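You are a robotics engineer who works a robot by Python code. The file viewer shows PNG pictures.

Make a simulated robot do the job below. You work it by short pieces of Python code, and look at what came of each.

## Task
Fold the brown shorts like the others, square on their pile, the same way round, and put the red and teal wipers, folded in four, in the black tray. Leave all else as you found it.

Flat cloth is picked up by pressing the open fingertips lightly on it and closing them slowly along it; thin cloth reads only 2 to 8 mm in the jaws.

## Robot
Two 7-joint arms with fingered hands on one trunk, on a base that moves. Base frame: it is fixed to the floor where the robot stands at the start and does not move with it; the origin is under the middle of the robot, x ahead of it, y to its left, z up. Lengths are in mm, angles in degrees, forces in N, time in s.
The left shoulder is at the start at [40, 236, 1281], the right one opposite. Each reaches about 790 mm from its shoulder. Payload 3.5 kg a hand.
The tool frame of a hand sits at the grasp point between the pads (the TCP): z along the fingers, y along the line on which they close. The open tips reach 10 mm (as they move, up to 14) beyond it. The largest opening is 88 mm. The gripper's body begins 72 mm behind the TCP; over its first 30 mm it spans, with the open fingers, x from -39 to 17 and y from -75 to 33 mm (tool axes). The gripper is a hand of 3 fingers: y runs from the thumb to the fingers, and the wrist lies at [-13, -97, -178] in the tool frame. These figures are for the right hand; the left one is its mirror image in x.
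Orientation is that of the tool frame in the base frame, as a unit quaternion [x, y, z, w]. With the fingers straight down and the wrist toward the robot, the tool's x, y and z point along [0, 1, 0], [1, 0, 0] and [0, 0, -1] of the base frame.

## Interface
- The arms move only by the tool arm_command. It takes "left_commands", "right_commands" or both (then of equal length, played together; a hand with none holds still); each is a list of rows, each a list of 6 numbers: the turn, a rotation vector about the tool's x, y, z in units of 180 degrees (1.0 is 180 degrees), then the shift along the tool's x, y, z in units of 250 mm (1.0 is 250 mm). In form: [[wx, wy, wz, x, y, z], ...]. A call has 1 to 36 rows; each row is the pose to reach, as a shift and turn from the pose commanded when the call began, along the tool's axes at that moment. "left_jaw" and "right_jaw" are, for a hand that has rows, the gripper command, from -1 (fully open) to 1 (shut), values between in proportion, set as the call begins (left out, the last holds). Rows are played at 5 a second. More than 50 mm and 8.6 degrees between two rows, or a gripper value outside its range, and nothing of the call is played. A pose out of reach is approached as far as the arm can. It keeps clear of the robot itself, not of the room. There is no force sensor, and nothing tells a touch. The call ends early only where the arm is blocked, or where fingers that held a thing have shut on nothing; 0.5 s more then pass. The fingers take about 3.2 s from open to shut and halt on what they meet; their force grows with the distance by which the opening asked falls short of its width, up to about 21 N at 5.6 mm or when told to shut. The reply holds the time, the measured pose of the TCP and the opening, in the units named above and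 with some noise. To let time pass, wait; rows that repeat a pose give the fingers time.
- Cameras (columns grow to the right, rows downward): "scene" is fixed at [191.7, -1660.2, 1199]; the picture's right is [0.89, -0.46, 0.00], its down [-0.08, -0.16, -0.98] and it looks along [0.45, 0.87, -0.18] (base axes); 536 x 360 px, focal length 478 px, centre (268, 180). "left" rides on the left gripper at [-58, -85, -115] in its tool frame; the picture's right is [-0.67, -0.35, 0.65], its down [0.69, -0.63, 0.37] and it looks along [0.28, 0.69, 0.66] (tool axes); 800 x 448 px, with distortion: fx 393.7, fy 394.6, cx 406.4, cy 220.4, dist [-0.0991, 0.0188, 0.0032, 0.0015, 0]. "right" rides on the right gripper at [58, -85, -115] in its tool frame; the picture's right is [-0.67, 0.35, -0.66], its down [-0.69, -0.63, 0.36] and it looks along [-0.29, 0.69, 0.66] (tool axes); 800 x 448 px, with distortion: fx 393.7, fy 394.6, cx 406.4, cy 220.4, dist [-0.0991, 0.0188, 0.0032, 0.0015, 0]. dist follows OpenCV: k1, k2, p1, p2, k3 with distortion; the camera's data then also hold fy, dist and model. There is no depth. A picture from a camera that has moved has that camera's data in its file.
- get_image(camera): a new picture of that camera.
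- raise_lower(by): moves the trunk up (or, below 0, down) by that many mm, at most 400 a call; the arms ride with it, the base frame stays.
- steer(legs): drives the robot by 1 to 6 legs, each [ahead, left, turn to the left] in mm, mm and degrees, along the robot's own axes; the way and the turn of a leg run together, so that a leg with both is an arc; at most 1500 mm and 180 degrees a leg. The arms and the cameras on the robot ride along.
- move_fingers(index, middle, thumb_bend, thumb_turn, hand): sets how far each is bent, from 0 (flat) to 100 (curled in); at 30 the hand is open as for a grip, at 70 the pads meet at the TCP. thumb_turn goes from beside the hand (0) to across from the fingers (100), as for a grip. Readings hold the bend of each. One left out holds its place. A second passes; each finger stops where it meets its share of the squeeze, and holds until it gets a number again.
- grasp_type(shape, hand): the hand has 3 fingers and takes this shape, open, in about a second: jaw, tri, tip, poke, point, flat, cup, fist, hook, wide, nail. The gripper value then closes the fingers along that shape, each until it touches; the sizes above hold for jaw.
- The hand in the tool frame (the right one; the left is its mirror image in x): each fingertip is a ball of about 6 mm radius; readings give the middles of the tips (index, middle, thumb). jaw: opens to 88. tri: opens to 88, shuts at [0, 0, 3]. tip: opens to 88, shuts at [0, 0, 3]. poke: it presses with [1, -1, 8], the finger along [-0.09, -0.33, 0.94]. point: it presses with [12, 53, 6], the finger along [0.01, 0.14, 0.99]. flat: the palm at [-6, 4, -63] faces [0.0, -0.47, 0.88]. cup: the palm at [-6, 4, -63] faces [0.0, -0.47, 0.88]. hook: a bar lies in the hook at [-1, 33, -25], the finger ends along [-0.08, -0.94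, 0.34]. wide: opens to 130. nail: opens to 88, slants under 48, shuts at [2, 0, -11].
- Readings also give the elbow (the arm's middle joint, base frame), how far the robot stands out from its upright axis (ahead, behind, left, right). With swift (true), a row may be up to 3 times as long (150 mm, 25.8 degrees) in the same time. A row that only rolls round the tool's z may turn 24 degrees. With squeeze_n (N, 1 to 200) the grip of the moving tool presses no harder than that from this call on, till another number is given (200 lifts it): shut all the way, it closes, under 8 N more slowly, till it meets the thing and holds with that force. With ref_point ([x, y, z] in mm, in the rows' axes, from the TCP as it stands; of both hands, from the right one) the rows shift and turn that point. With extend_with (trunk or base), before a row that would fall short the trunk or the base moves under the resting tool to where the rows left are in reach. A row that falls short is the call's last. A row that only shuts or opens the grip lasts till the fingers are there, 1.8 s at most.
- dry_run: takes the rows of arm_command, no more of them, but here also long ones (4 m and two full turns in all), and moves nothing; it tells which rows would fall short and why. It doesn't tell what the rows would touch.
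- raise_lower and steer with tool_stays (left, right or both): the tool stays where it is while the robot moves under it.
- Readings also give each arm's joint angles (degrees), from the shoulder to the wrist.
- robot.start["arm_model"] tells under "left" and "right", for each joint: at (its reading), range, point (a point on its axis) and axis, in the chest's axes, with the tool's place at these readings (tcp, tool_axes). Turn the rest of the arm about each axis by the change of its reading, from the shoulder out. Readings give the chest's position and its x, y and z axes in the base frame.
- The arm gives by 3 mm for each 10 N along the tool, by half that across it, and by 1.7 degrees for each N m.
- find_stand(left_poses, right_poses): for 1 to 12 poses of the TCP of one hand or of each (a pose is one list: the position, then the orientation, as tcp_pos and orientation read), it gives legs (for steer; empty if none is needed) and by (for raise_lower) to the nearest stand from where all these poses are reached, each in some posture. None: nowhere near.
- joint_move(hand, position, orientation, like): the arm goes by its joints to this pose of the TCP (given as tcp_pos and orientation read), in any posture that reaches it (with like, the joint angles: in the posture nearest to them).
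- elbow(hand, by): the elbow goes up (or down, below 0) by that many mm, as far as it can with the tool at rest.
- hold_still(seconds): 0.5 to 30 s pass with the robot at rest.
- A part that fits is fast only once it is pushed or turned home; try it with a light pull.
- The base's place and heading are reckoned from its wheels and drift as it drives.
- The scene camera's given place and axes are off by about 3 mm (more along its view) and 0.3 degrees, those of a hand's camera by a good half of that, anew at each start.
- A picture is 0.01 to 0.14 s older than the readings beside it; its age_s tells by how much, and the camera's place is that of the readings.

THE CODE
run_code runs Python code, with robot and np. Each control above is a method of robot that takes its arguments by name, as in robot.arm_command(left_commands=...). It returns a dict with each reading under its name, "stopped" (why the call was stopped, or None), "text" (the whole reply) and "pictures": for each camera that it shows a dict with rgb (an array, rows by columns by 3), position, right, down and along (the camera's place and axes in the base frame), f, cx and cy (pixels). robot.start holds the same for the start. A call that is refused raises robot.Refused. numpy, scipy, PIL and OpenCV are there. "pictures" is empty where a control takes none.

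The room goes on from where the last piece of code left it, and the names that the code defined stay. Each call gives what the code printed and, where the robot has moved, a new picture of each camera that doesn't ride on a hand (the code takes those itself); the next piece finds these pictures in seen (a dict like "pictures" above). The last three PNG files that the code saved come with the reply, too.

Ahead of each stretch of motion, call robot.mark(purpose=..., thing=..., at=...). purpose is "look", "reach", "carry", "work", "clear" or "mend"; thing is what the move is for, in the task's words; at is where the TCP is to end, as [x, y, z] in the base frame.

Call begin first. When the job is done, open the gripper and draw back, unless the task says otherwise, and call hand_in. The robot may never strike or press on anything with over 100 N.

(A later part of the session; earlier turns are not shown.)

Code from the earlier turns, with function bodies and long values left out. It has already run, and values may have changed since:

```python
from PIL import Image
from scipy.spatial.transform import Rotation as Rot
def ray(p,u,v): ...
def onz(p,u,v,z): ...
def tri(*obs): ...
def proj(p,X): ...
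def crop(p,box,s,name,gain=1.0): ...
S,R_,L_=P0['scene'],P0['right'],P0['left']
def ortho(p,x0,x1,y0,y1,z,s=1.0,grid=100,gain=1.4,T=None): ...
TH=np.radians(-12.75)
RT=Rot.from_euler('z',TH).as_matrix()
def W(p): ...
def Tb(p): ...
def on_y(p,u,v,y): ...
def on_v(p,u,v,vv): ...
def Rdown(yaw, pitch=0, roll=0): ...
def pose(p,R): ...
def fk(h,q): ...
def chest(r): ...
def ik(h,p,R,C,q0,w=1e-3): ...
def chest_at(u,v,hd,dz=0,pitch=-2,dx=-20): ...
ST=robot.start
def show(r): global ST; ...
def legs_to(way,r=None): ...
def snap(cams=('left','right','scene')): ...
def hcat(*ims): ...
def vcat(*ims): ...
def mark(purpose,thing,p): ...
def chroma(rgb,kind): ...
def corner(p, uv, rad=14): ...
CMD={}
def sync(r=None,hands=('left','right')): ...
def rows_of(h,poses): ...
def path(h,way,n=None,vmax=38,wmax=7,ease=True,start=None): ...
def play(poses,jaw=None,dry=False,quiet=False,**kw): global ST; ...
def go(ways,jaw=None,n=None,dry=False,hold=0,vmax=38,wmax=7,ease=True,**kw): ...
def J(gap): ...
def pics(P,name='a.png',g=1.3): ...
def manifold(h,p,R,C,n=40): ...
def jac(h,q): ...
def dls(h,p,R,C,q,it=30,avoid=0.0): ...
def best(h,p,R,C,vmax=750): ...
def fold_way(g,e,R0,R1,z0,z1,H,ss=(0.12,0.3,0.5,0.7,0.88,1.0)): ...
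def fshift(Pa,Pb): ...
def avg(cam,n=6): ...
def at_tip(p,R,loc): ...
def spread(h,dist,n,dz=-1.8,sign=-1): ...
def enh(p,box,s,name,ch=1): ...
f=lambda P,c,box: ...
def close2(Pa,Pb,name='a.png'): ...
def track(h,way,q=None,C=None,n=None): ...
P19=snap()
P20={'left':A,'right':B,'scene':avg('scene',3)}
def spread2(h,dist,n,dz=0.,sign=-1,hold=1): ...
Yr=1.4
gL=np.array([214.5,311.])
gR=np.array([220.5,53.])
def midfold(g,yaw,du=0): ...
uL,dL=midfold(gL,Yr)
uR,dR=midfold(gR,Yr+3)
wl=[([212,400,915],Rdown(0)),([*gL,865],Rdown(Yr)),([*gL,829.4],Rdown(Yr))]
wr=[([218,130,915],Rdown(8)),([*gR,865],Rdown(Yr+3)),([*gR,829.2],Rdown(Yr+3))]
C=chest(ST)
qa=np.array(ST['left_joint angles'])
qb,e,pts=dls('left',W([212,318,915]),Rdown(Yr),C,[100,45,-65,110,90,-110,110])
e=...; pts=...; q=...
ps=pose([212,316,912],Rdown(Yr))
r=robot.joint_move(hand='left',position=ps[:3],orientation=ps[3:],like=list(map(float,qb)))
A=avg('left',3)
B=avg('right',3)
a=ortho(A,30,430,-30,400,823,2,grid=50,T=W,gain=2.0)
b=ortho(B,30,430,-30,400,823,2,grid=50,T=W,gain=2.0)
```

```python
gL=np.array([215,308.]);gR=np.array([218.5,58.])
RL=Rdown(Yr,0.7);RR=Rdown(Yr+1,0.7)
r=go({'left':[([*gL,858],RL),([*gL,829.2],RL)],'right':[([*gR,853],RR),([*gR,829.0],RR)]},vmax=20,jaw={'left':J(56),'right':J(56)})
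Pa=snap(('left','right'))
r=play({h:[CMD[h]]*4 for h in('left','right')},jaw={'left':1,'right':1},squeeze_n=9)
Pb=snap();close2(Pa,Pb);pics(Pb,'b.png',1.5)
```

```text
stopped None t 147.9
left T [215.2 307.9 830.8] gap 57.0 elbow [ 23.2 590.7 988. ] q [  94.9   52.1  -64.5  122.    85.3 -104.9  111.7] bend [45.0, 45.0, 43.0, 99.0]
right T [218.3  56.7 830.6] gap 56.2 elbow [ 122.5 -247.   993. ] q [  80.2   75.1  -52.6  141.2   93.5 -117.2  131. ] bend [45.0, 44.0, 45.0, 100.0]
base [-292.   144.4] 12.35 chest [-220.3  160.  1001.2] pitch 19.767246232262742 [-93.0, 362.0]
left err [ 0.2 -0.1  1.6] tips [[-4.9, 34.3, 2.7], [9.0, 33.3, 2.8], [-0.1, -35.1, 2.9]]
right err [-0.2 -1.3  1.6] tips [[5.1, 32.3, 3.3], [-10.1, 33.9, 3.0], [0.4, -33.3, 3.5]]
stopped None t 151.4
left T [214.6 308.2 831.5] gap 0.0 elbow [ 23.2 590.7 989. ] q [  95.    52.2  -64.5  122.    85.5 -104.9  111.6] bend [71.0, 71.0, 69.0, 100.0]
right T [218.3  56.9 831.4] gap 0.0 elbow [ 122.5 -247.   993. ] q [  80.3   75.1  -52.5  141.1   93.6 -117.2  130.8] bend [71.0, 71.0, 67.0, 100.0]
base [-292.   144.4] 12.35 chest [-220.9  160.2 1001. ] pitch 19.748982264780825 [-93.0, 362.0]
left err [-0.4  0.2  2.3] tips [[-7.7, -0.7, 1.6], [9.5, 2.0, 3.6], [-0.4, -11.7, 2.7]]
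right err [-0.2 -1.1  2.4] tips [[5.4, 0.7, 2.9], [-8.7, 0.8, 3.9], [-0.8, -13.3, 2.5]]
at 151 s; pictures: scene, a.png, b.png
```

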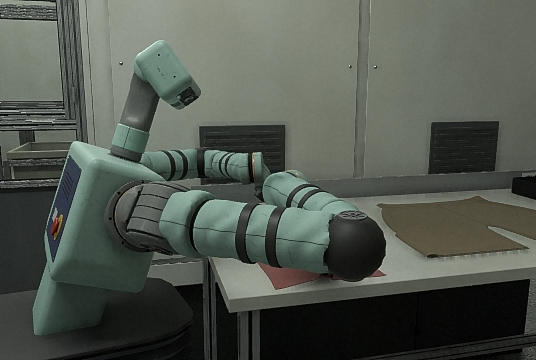

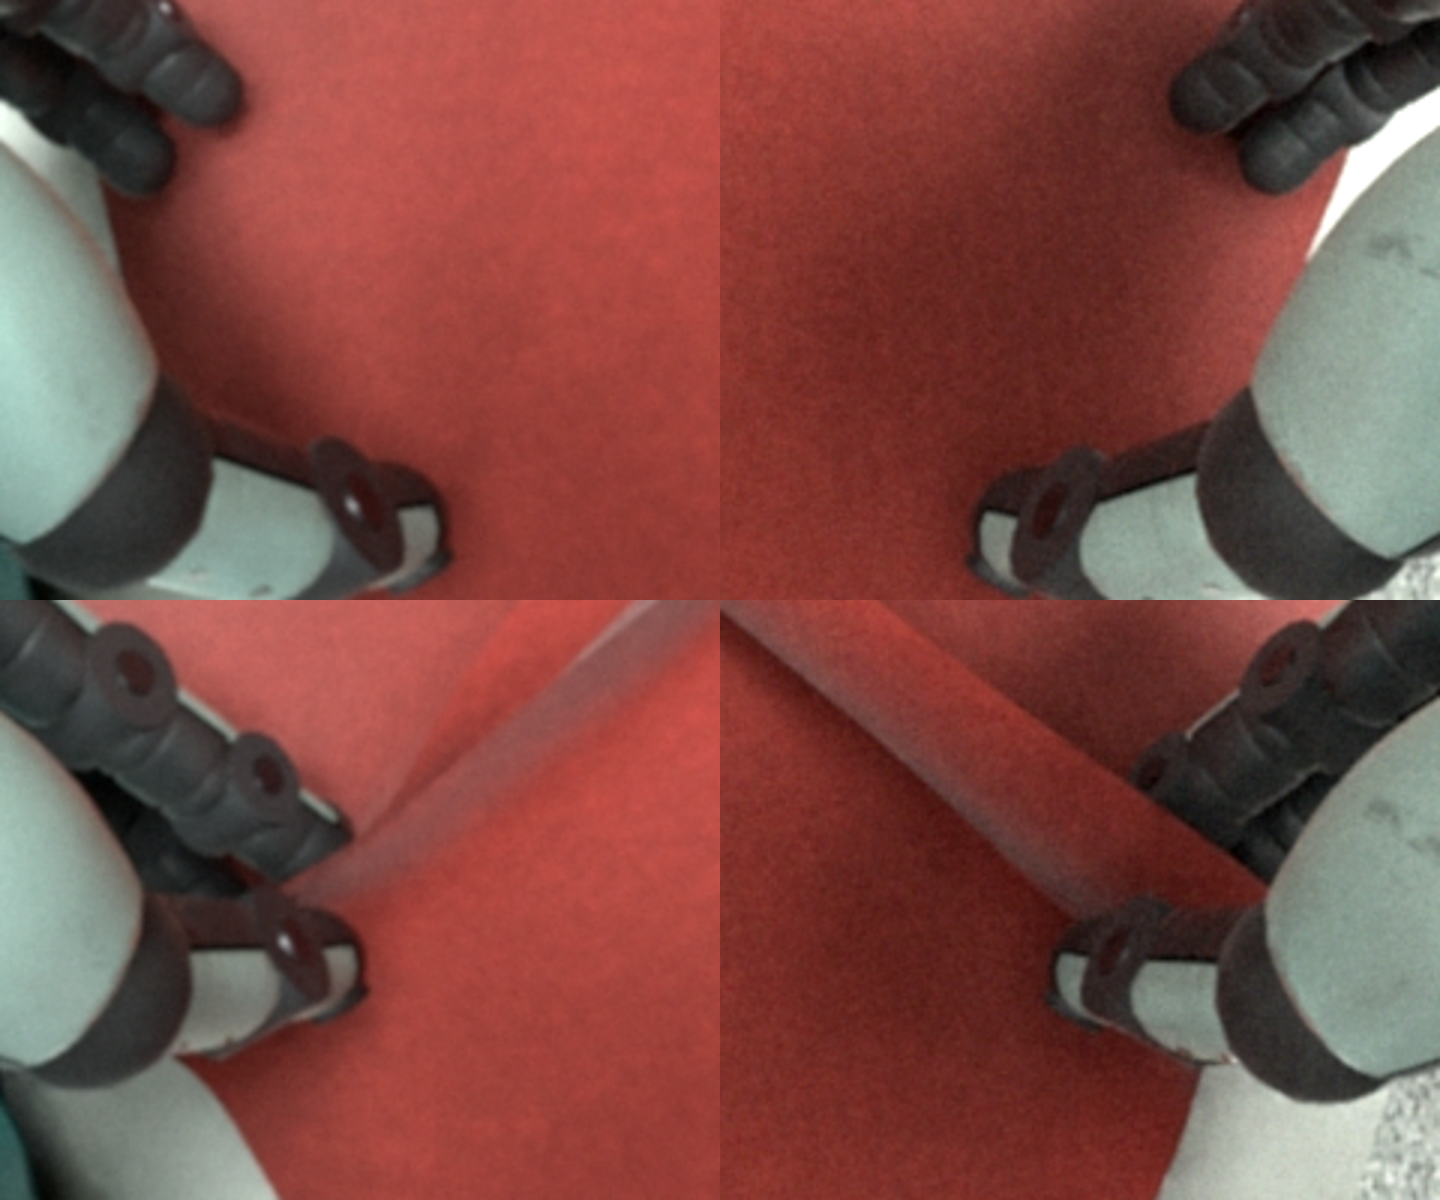

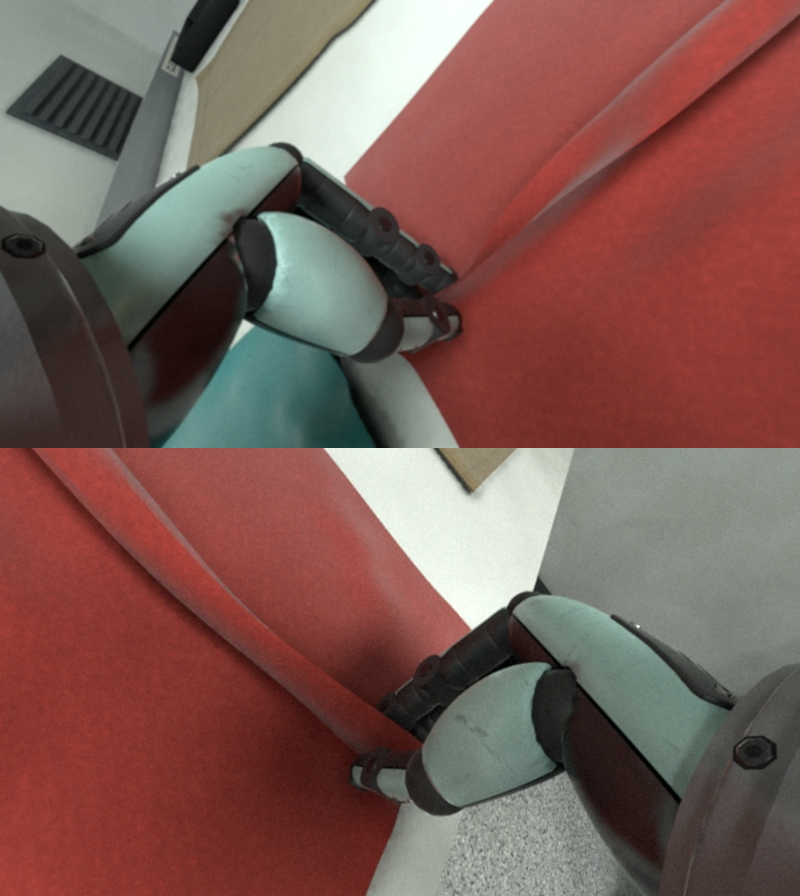

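```python
print('far L',Tb(onz(Pb['left'],345,177,823)),Tb(onz(Pb['left'],430,72,823)),'far R',Tb(onz(Pb['right'],470,628-448,823)),Tb(onz(Pb['right'],400,545-448,823)))
print('near R',Tb(onz(Pb['scene'],277,289,823)),Tb(onz(S,264,290.3,823)))
uL,dL=midfold(gL,Yr);uR,dR=midfold(gR,Yr+1)
mark('work','red wiper',dR[-1][0])
if go({'left':uL+dL,'right':uR+dR},dry=True):
    r=go({'left':uL,'right':uR},vmax=24)
    P=snap();pics(P,g=1.5);crop(P['scene'],(220,170,420,310),6,'b.png',1.5)
```

```text
far L [328. 329. 823.] [336.6 248.8 823. ] far R [330.8  41.8 823. ] [330.3 107.  823. ]
near R [ 98.   22.3 823. ] [ 72.   22.6 823. ]
['every row is in reach']
stopped None t 154.5
left T [174.7 307.8 975.3] gap 0.0 elbow [   4.5  591.6 1100. ] q [ 116.9   59.7  -60.3  123.4  115.3 -113.2  116.1] bend [71.0, 71.0, 69.0, 100.0]
right T [178.2  57.8 973.9] gap 0.0 elbow [ 109.6 -239.6 1097. ] q [ 110.2   81.3  -50.2  139.7  132.  -127.8  137.9] bend [71.0, 71.0, 67.0, 100.0]
base [-292.   144.4] 12.35 chest [-219.4  160.1 1000.8] pitch 19.846414304540556 [-93.0, 362.0]
left err [-0.3 -0.2  0.3] tips [[-7.7, -0.7, 1.6], [9.0, 2.9, 4.4], [-0.4, -11.7, 2.7]]
right err [-0.3 -0.2 -1.1] tips [[5.4, 0.7, 2.9], [-8.7, 0.8, 3.9], [-0.8, -13.3, 2.5]]
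at 155 s; pictures: scene, a.png, b.png
```

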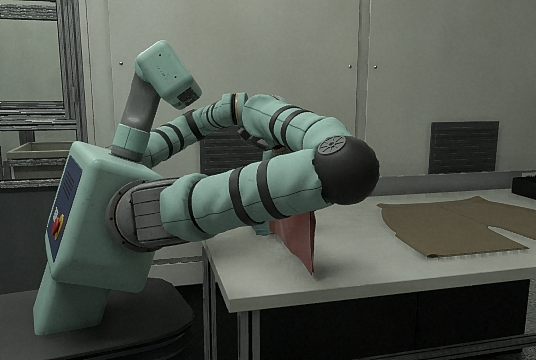

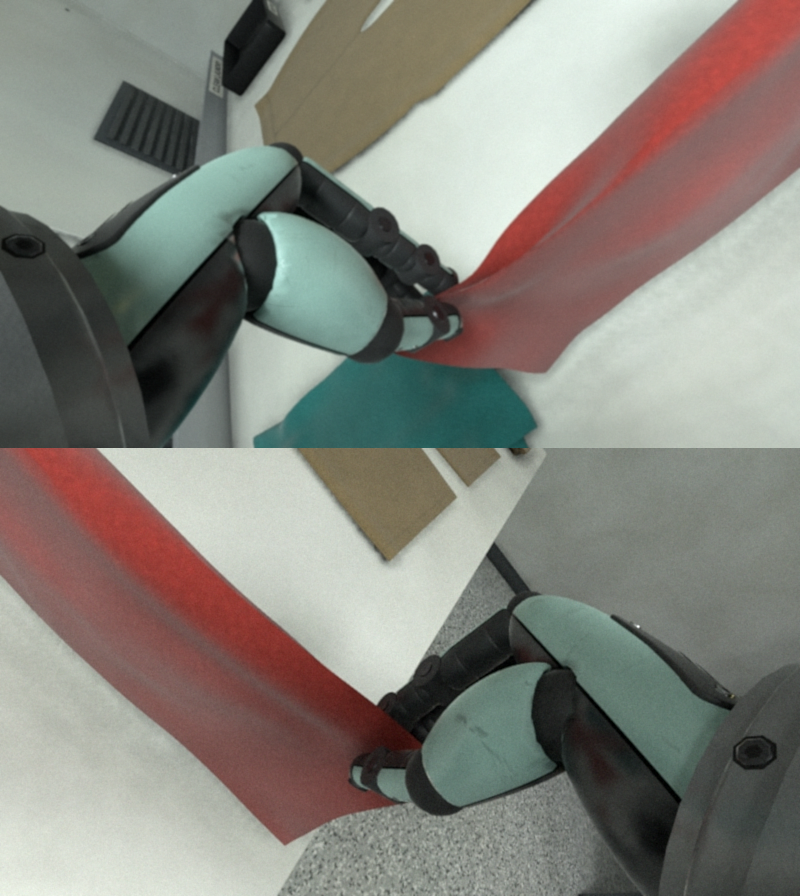

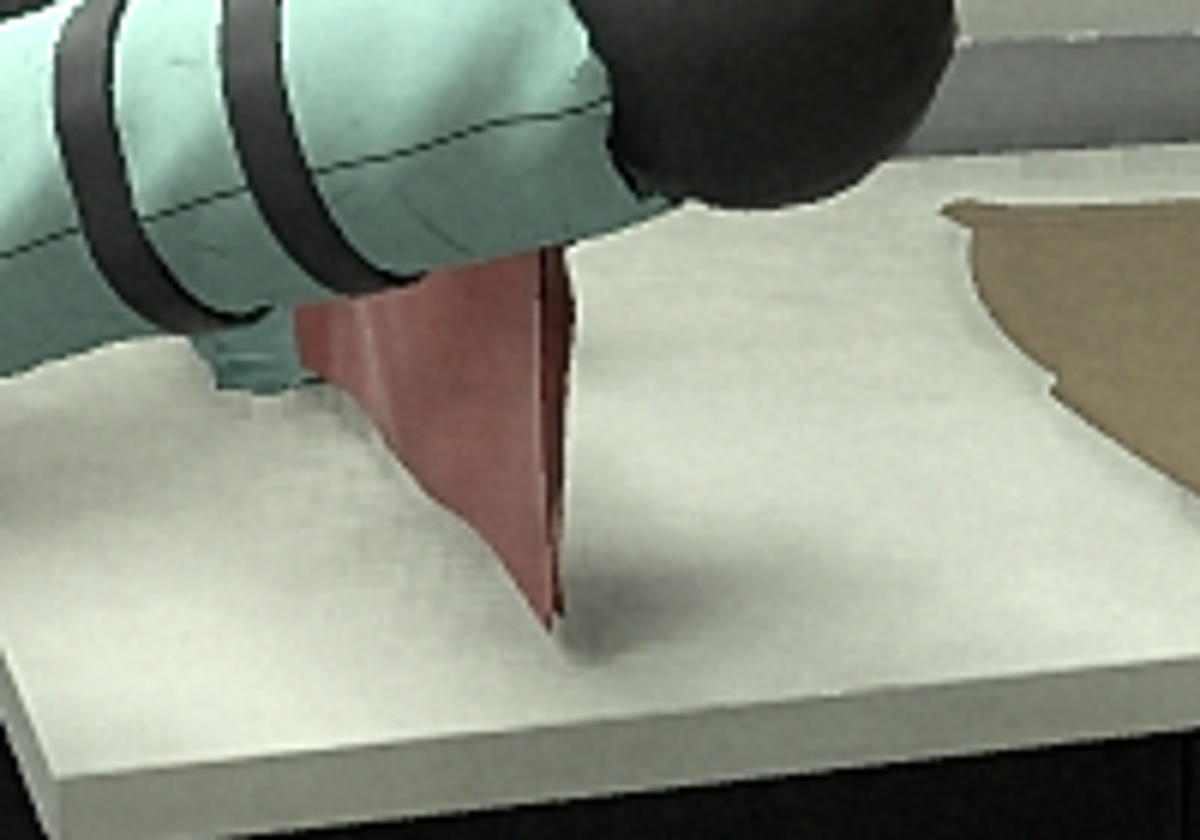

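```python
r=go({'left':dL,'right':dR},vmax=20)
P=snap();pics(P,g=1.5);crop(P['scene'],(220,170,420,310),6,'b.png',1.5)
```

```text
stopped None t 158.6
left T [345.4 307.3 843.2] gap 0.0 elbow [  79.7  481.5 1003. ] q [ 104.8   30.5  -61.1   62.4  105.6 -106.2   75.1] bend [71.0, 71.0, 69.0, 100.0]
right T [349.   58.2 841.7] gap 0.0 elbow [ 159.8 -185.3  975. ] q [  85.1   60.9  -46.    93.6  110.9 -118.8   96.7] bend [71.0, 71.0, 67.0, 100.0]
base [-292.   144.4] 12.35 chest [-218.5  159.8 1001.4] pitch 19.852505789778508 [-93.0, 362.0]
left err [ 0.4 -0.7  0.2] tips [[-7.7, -0.7, 1.6], [9.0, 2.9, 4.4], [-0.4, -11.7, 2.7]]
right err [ 0.5  0.2 -1.3] tips [[5.4, 0.7, 2.9], [-8.7, 0.8, 3.9], [-0.8, -13.3, 2.5]]
at 159 s; pictures: scene, a.png, b.png
```

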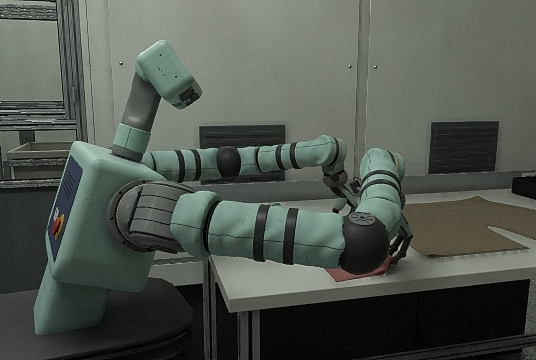

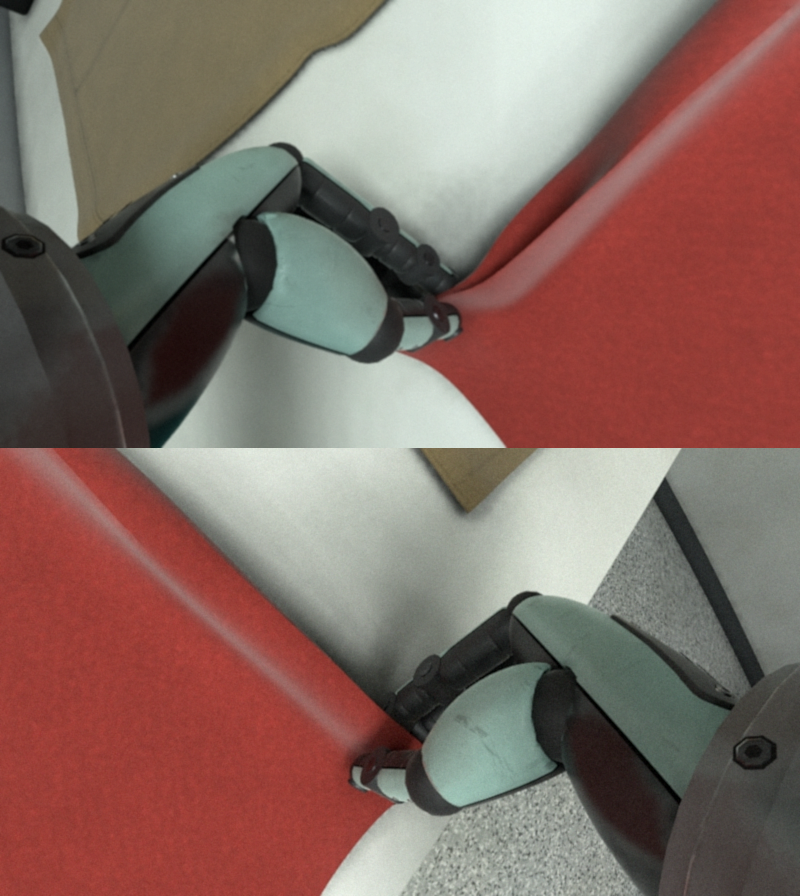

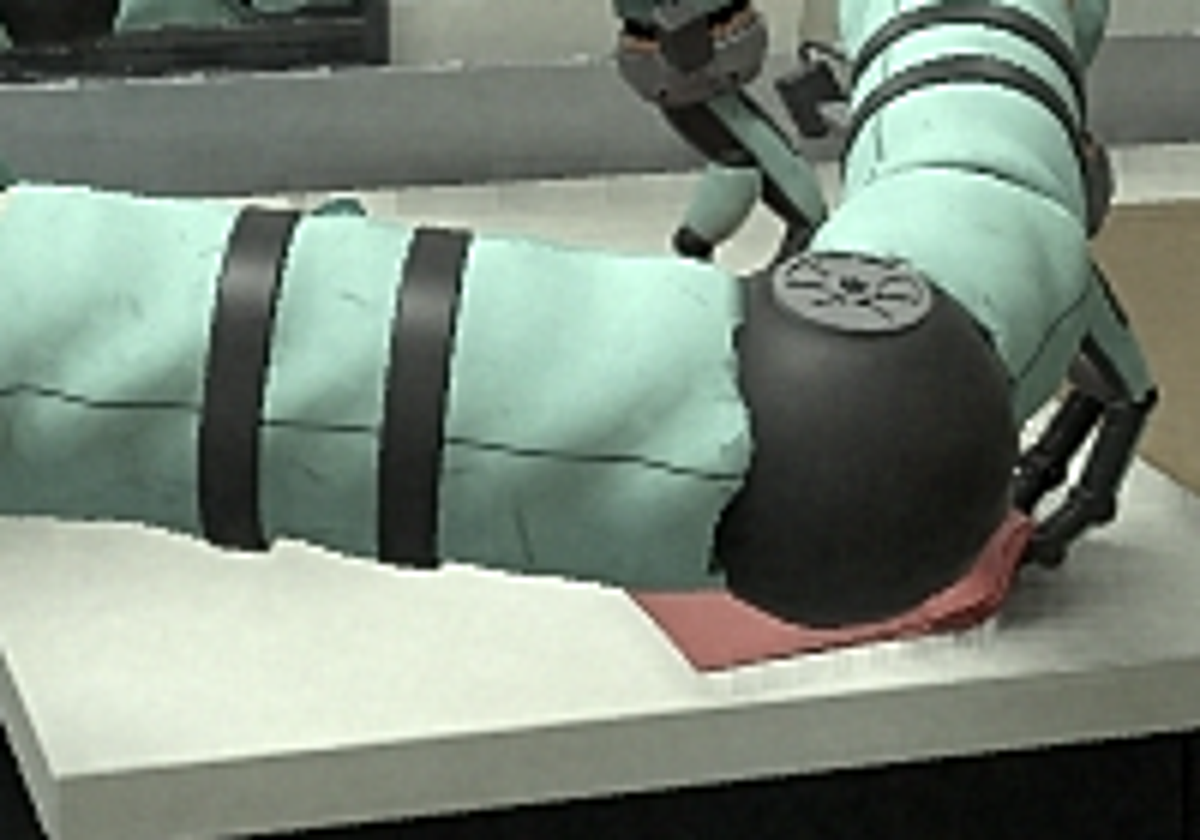

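```python
mark('clear','red wiper',[370,58,850])
ways={'left':[([366,308,849],Rdown(Yr,-12))],'right':[([370,58,849],Rdown(Yr+1,-12))]}
r=go(ways,jaw={'left':J(50),'right':J(50)},n=7,ease=False)
P=snap();pics(P,g=1.5);crop(P['scene'],(300,200,430,290),8,'b.png',1.5)
```

```text
stopped None t 160.6
left T [367.1 308.1 849.6] gap 50.2 elbow [  76.7  490.  1001. ] q [103.8  31.9 -60.5  66.4  95.5 -98.6  74.2] bend [47.0, 47.0, 47.0, 100.0]
right T [370.2  58.6 848.2] gap 48.3 elbow [ 156.8 -190.1  969. ] q [  83.    61.   -43.5   96.3  100.1 -113.8   94.4] bend [47.0, 47.0, 49.0, 100.0]
base [-292.   144.4] 12.35 chest [-218.5  160.  1001.4] pitch 19.852505789778508 [-93.0, 362.0]
left err [1.1 0.1 0.6] tips [[-4.7, 31.0, 3.8], [9.5, 30.8, 3.1], [0.2, -31.7, 3.0]]
right err [ 0.2  0.6 -0.8] tips [[5.0, 30.7, 3.3], [-9.3, 30.5, 3.6], [0.7, -31.8, 2.0]]
at 161 s; pictures: scene, a.png, b.png
```

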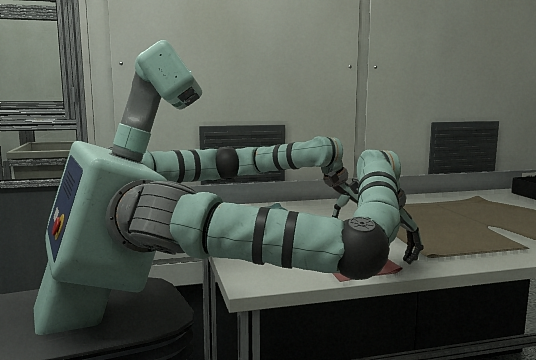

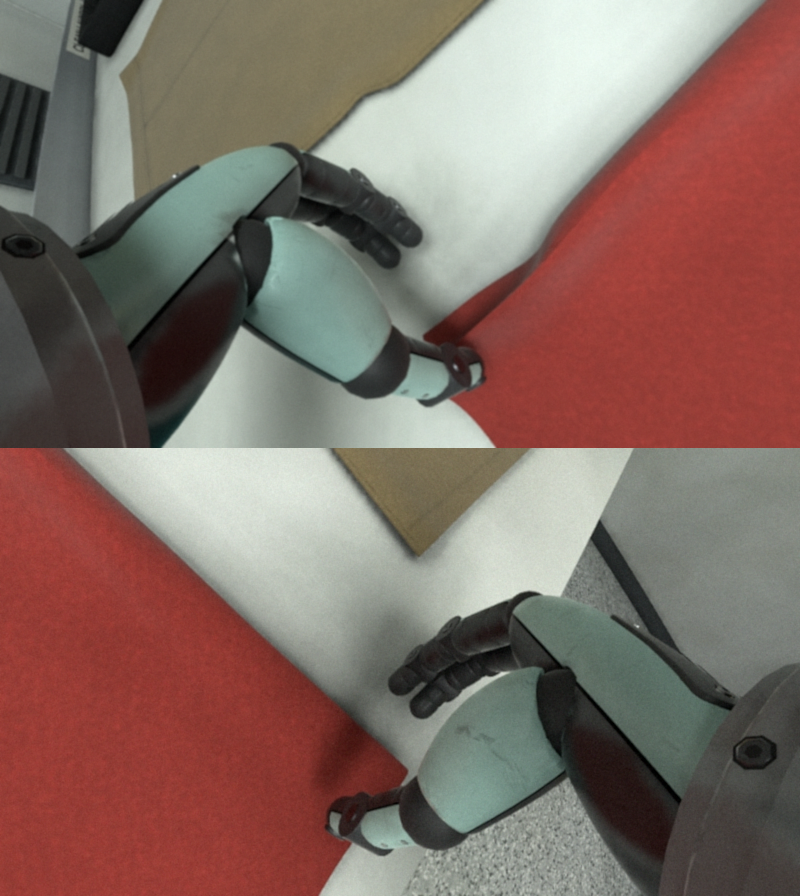

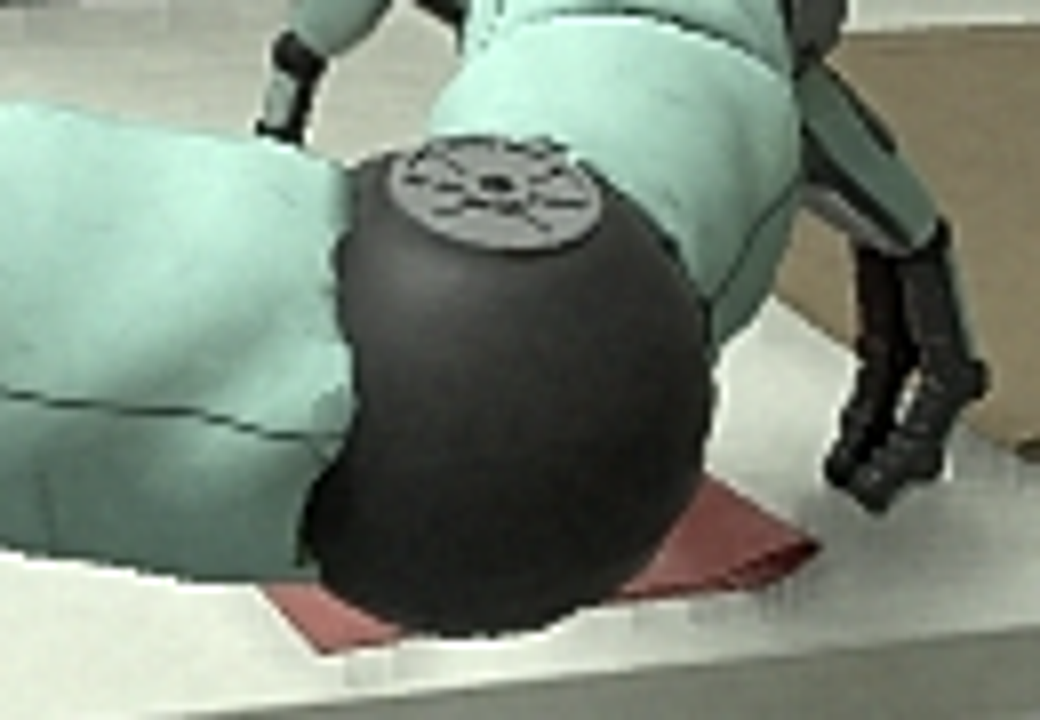

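```python
def crp(p,box,s,g=1.0,gam=1.0):
    a=255*np.clip(p['rgb']/255.*g,0,1)**gam
    im=Image.fromarray(a.astype(np.uint8)).crop(box);return im.resize((im.width*s,im.height*s),Image.BICUBIC)
hcat(crp(P19['left'],(400,0,560,140),5,1.5,0.6),crp(P19['right'],(340,70,500,220),5,1.5,0.6)).save('a.png')
hcat(crp(P20['left'],(360,0,520,140),5,1.5,0.6),crp(P20['right'],(360,40,520,200),5,1.5,0.6)).save('b.png')
```

```text
at 161 s; pictures: a.png, b.png
```

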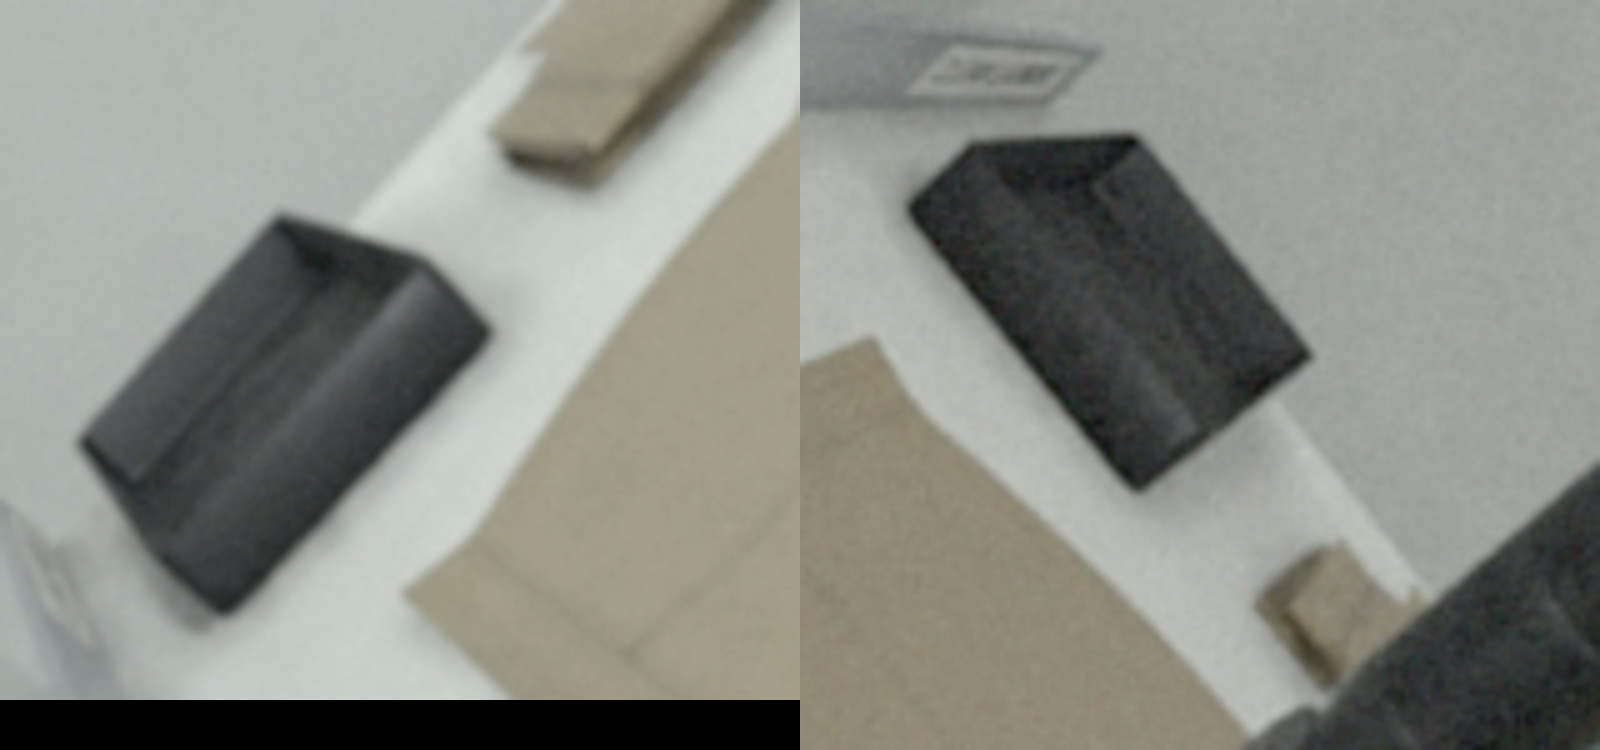

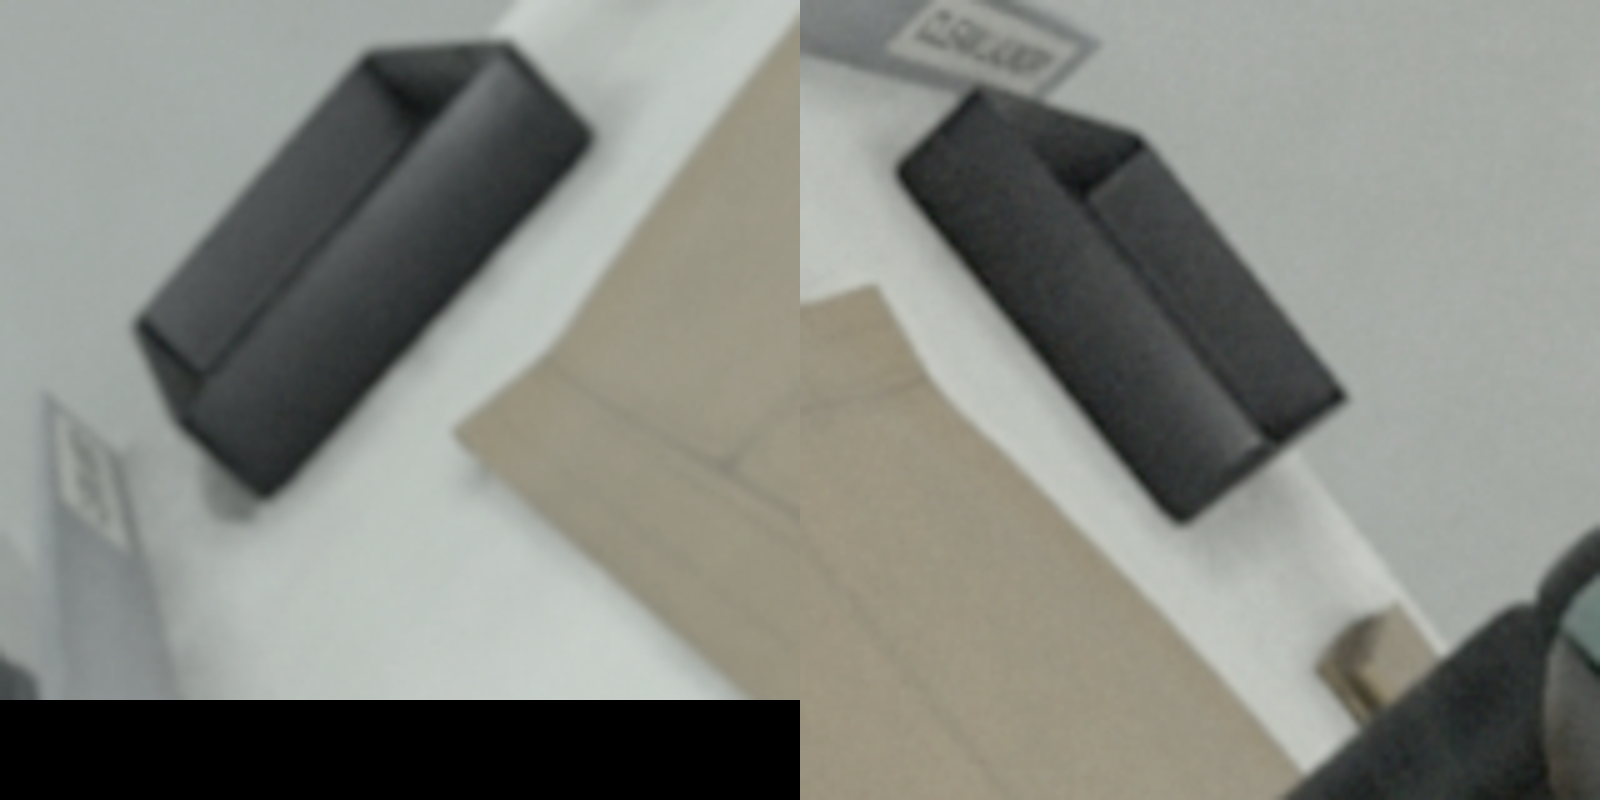

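```python
def px(box,s,x,y,off=0): return (box[0]+(x-off)/s-.5,box[1]+y/s-.5)
b1,b2,b3,b4=(400,0),(340,70),(360,0),(360,40)
V=[(P19['left'],b1,0),(P19['right'],b2,800),(P20['left'],b3,0),(P20['right'],b4,800)]
pts={'bottom near-back':[(222,617),(906,207),(265,500),(896,172)],'bottom near-front':[(494,334),(1138,494),(596,137),(1182,526)],
 'rim far-back':[(78,442),(1136,133),(134,326),(1143,136)],'rim far-front':[(278,212),(1314,356),(368,50),(1350,397)],
 'rim near-back':[(160,556),(972,143),(182,422),(978,88)],'rim near-front':[(424,258),(1192,448),(508,40),(1266,452)]}
for k,v in pts.items():
    X,e=tri(*[(p,*px(b,5,*xy,off)) for (p,b,off),xy in zip(V,v)]);print(k,Tb(X),np.array(e))
```

```text
bottom near-back [1171.3  645.4  830.9] [4.8 3.6 1.6 3.4]
bottom near-front [1169.8  436.7  829.7] [3.  2.2 1.  2.1]
rim far-back [1538.7  643.2  885.2] [3.7 3.1 1.  2.2]
rim far-front [1533.5  435.   886.3] [5.5 3.  1.4 3.2]
rim near-back [1160.9  643.9  885. ] [3.7 2.7 1.5 2.8]
rim near-front [1147.8  438.5  885.8] [9.3 9.4 3.4 3.3]
at 161 s; pictures: none, as the robot has not moved
```

```python
def base_now(r=None):
    r=r or ST;x,y,a=r['robot x, y, heading'];p=Tb([x,y,0]);return p[0],p[1],a-np.degrees(TH)
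def ride(p,R,b_to,b_from=None):
    """pose to take now (at b_from) so that it is (p,R) after driving to b_to"""
    b_from=b_from or base_now();D=Rot.from_euler('z',b_from[2]-b_to[2],degrees=True).as_matrix()
    return (D@(np.array(p,float)-[b_to[0],b_to[1],0])+[b_from[0],b_from[1],0],D@R)
# roll sign: find which sign moves the right wrist outward (to +u when facing +v)
print(RT.T@(Rdown(90,0,7)@np.array([0,0,-178.])))
def pairR(yaw=13,roll=7,pitch=0,hd=90): return Rdown(hd-yaw,pitch,-roll*SG),Rdown(hd+yaw,pitch,roll*SG)
SG=1 if (RT.T@(Rdown(90,0,7)@np.array([0,0,-178.])))[0]>0 else -1
RL,RR=pairR()
B1=(297,-320,90)
tl=ride([240,175,930],RL,B1);tr=ride([354,175,930],RR,B1);print(tl[0],tr[0])
ways={'left':[([372,306,885],Rdown(0,-8)),([290,308,930],Rdown(0,-2)),tl],'right':[([376,62,885],Rdown(4,-8)),([295,130,930],Rdown(15,-2)),tr]}
ok=go(ways,dry=True)
for uv in [(143,292),(152,262),(163,240)]: print([on_v(P['scene'],*uv,vv) for vv in (0,60)])
```

```text
[ 21.7  -0.  176.7]
[179.4 306.  930. ] [203.8 194.6 930. ]
['every row is in reach']
[array([-153.2,    0. ,  853.5]), array([-154.3,   60. ,  828.3])]
[array([-135.5,    0. ,  907.3]), array([-135.3,   60. ,  886.1])]
[array([-115.2,    0. ,  945.8]), array([-113.5,   60. ,  927.3])]
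at 161 s; pictures: scene
```

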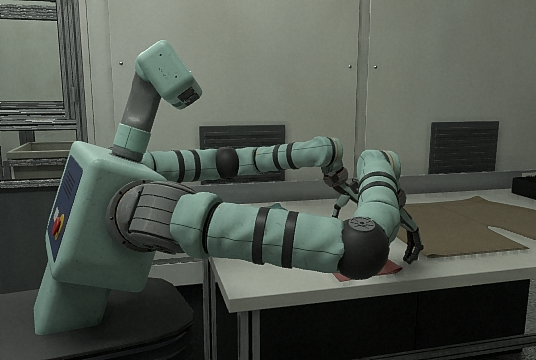

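```python
mark('reach','red wiper',[354,183,831])
r=go(ways,jaw={'left':J(56),'right':J(56)})
A=avg('left',3);B=avg('right',3);pics({'left':A,'right':B},g=1.5)
a=ortho(A,80,480,-30,400,824,2,grid=50,T=W,gain=1.8);b=ortho(B,80,480,-30,400,824,2,grid=50,T=W,gain=1.8)
hcat(a,b).save('b.png')
lg=legs_to([(-300,-170,40),(-60,-370,78),B1]);print(lg)
```

```text
stopped None t 163.4
left T [179.  306.2 930. ] gap 55.9 elbow [   2.3  610.6 1050. ] q [ 104.7   60.7  -55.8  127.4  104.3 -104.7  112.8] bend [44.0, 45.0, 45.0, 99.0]
right T [203.8 195.6 929.3] gap 54.8 elbow [ 177.2 -144.4 1011. ] q [  96.8   55.7  -46.   127.   106.4 -115.4  114.9] bend [44.0, 45.0, 45.0, 100.0]
base [-292.   144.4] 12.35 chest [-218.6  160.6 1000. ] pitch 19.943906182733496 [-93.0, 362.0]
left err [-0.3  0.2  0. ] tips [[-4.6, 33.9, 3.5], [9.2, 33.7, 3.4], [-0.5, -35.3, 2.4]]
right err [-0.   1.  -0.7] tips [[5.1, 33.3, 3.0], [-10.3, 33.5, 2.6], [-0.8, -34.5, 2.0]]
[[-147.32570451539308, -281.36114244786813, 27.650000000000006], [-48.7122145819596, -314.4595168521131, 38.0], [87.20204836598774, -350.45807617225944, 12.0]]
at 163 s; pictures: scene, a.png, b.png
```

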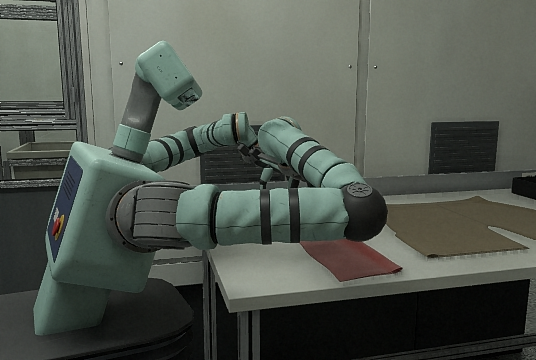

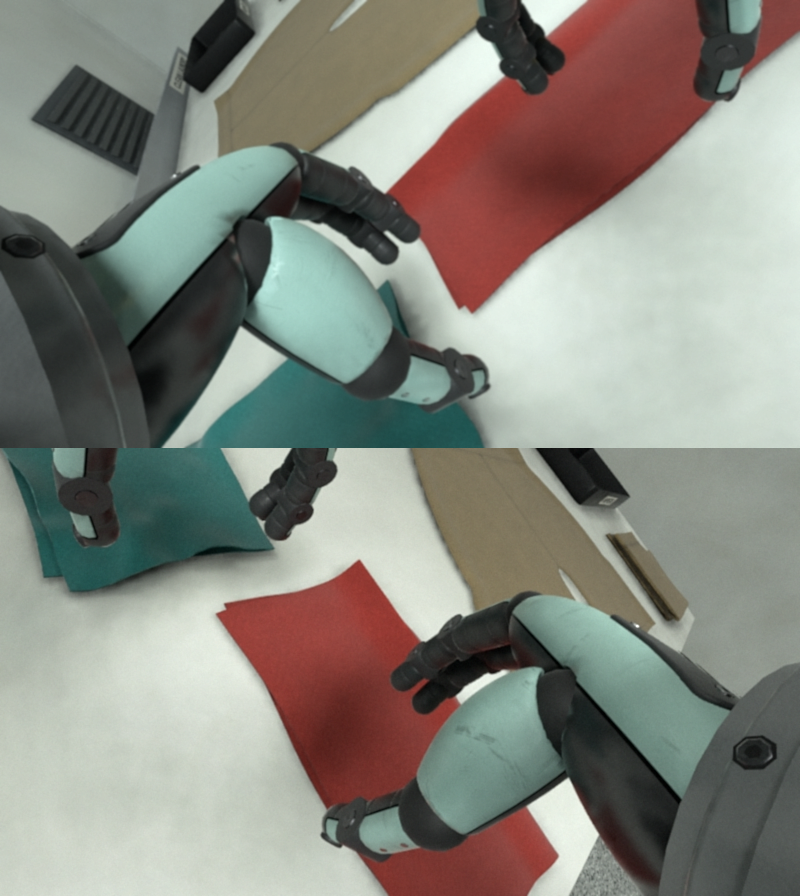

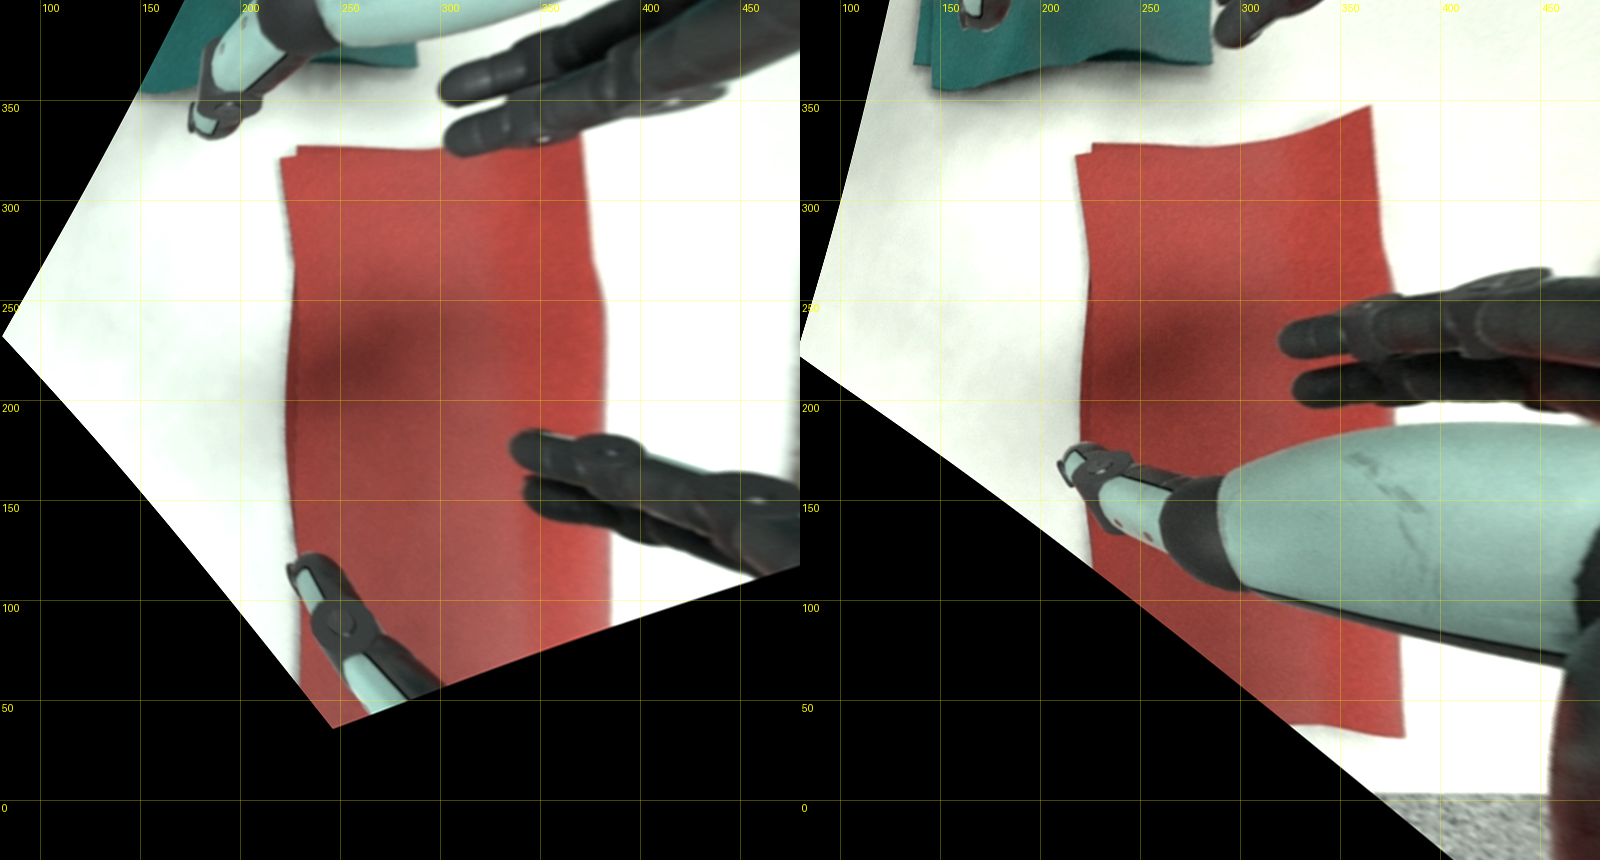

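```python
r=robot.steer(legs=lg);show(r);sync()
A=avg('left',3);B=avg('right',3);pics({'left':A,'right':B},g=1.5)
a=ortho(A,50,550,-60,750,824,1.4,grid=50,T=W,gain=1.6);b=ortho(B,50,550,-60,750,824,1.4,grid=50,T=W,gain=1.6)
hcat(a,b).save('b.png')
```

```text
stopped None t 169.3
left T [211.4 191.9 930.3] gap 55.9 elbow [-116.2   65.  1050. ] q [ 104.7   60.6  -55.9  127.3  104.4 -104.7  112.7] bend [44.0, 45.0, 45.0, 99.0]
right T [324.7 198.5 929.5] gap 54.8 elbow [ 657.9  119.1 1011. ] q [  96.7   55.7  -46.   127.   106.4 -115.4  114.8] bend [44.0, 45.0, 45.0, 100.0]
base [ 297.5 -299. ] 93.45 chest [ 292.  -224.1 1000.1] pitch 19.90733969117892 [-93.0, 362.0]
at 169 s; pictures: scene, a.png, b.png
```

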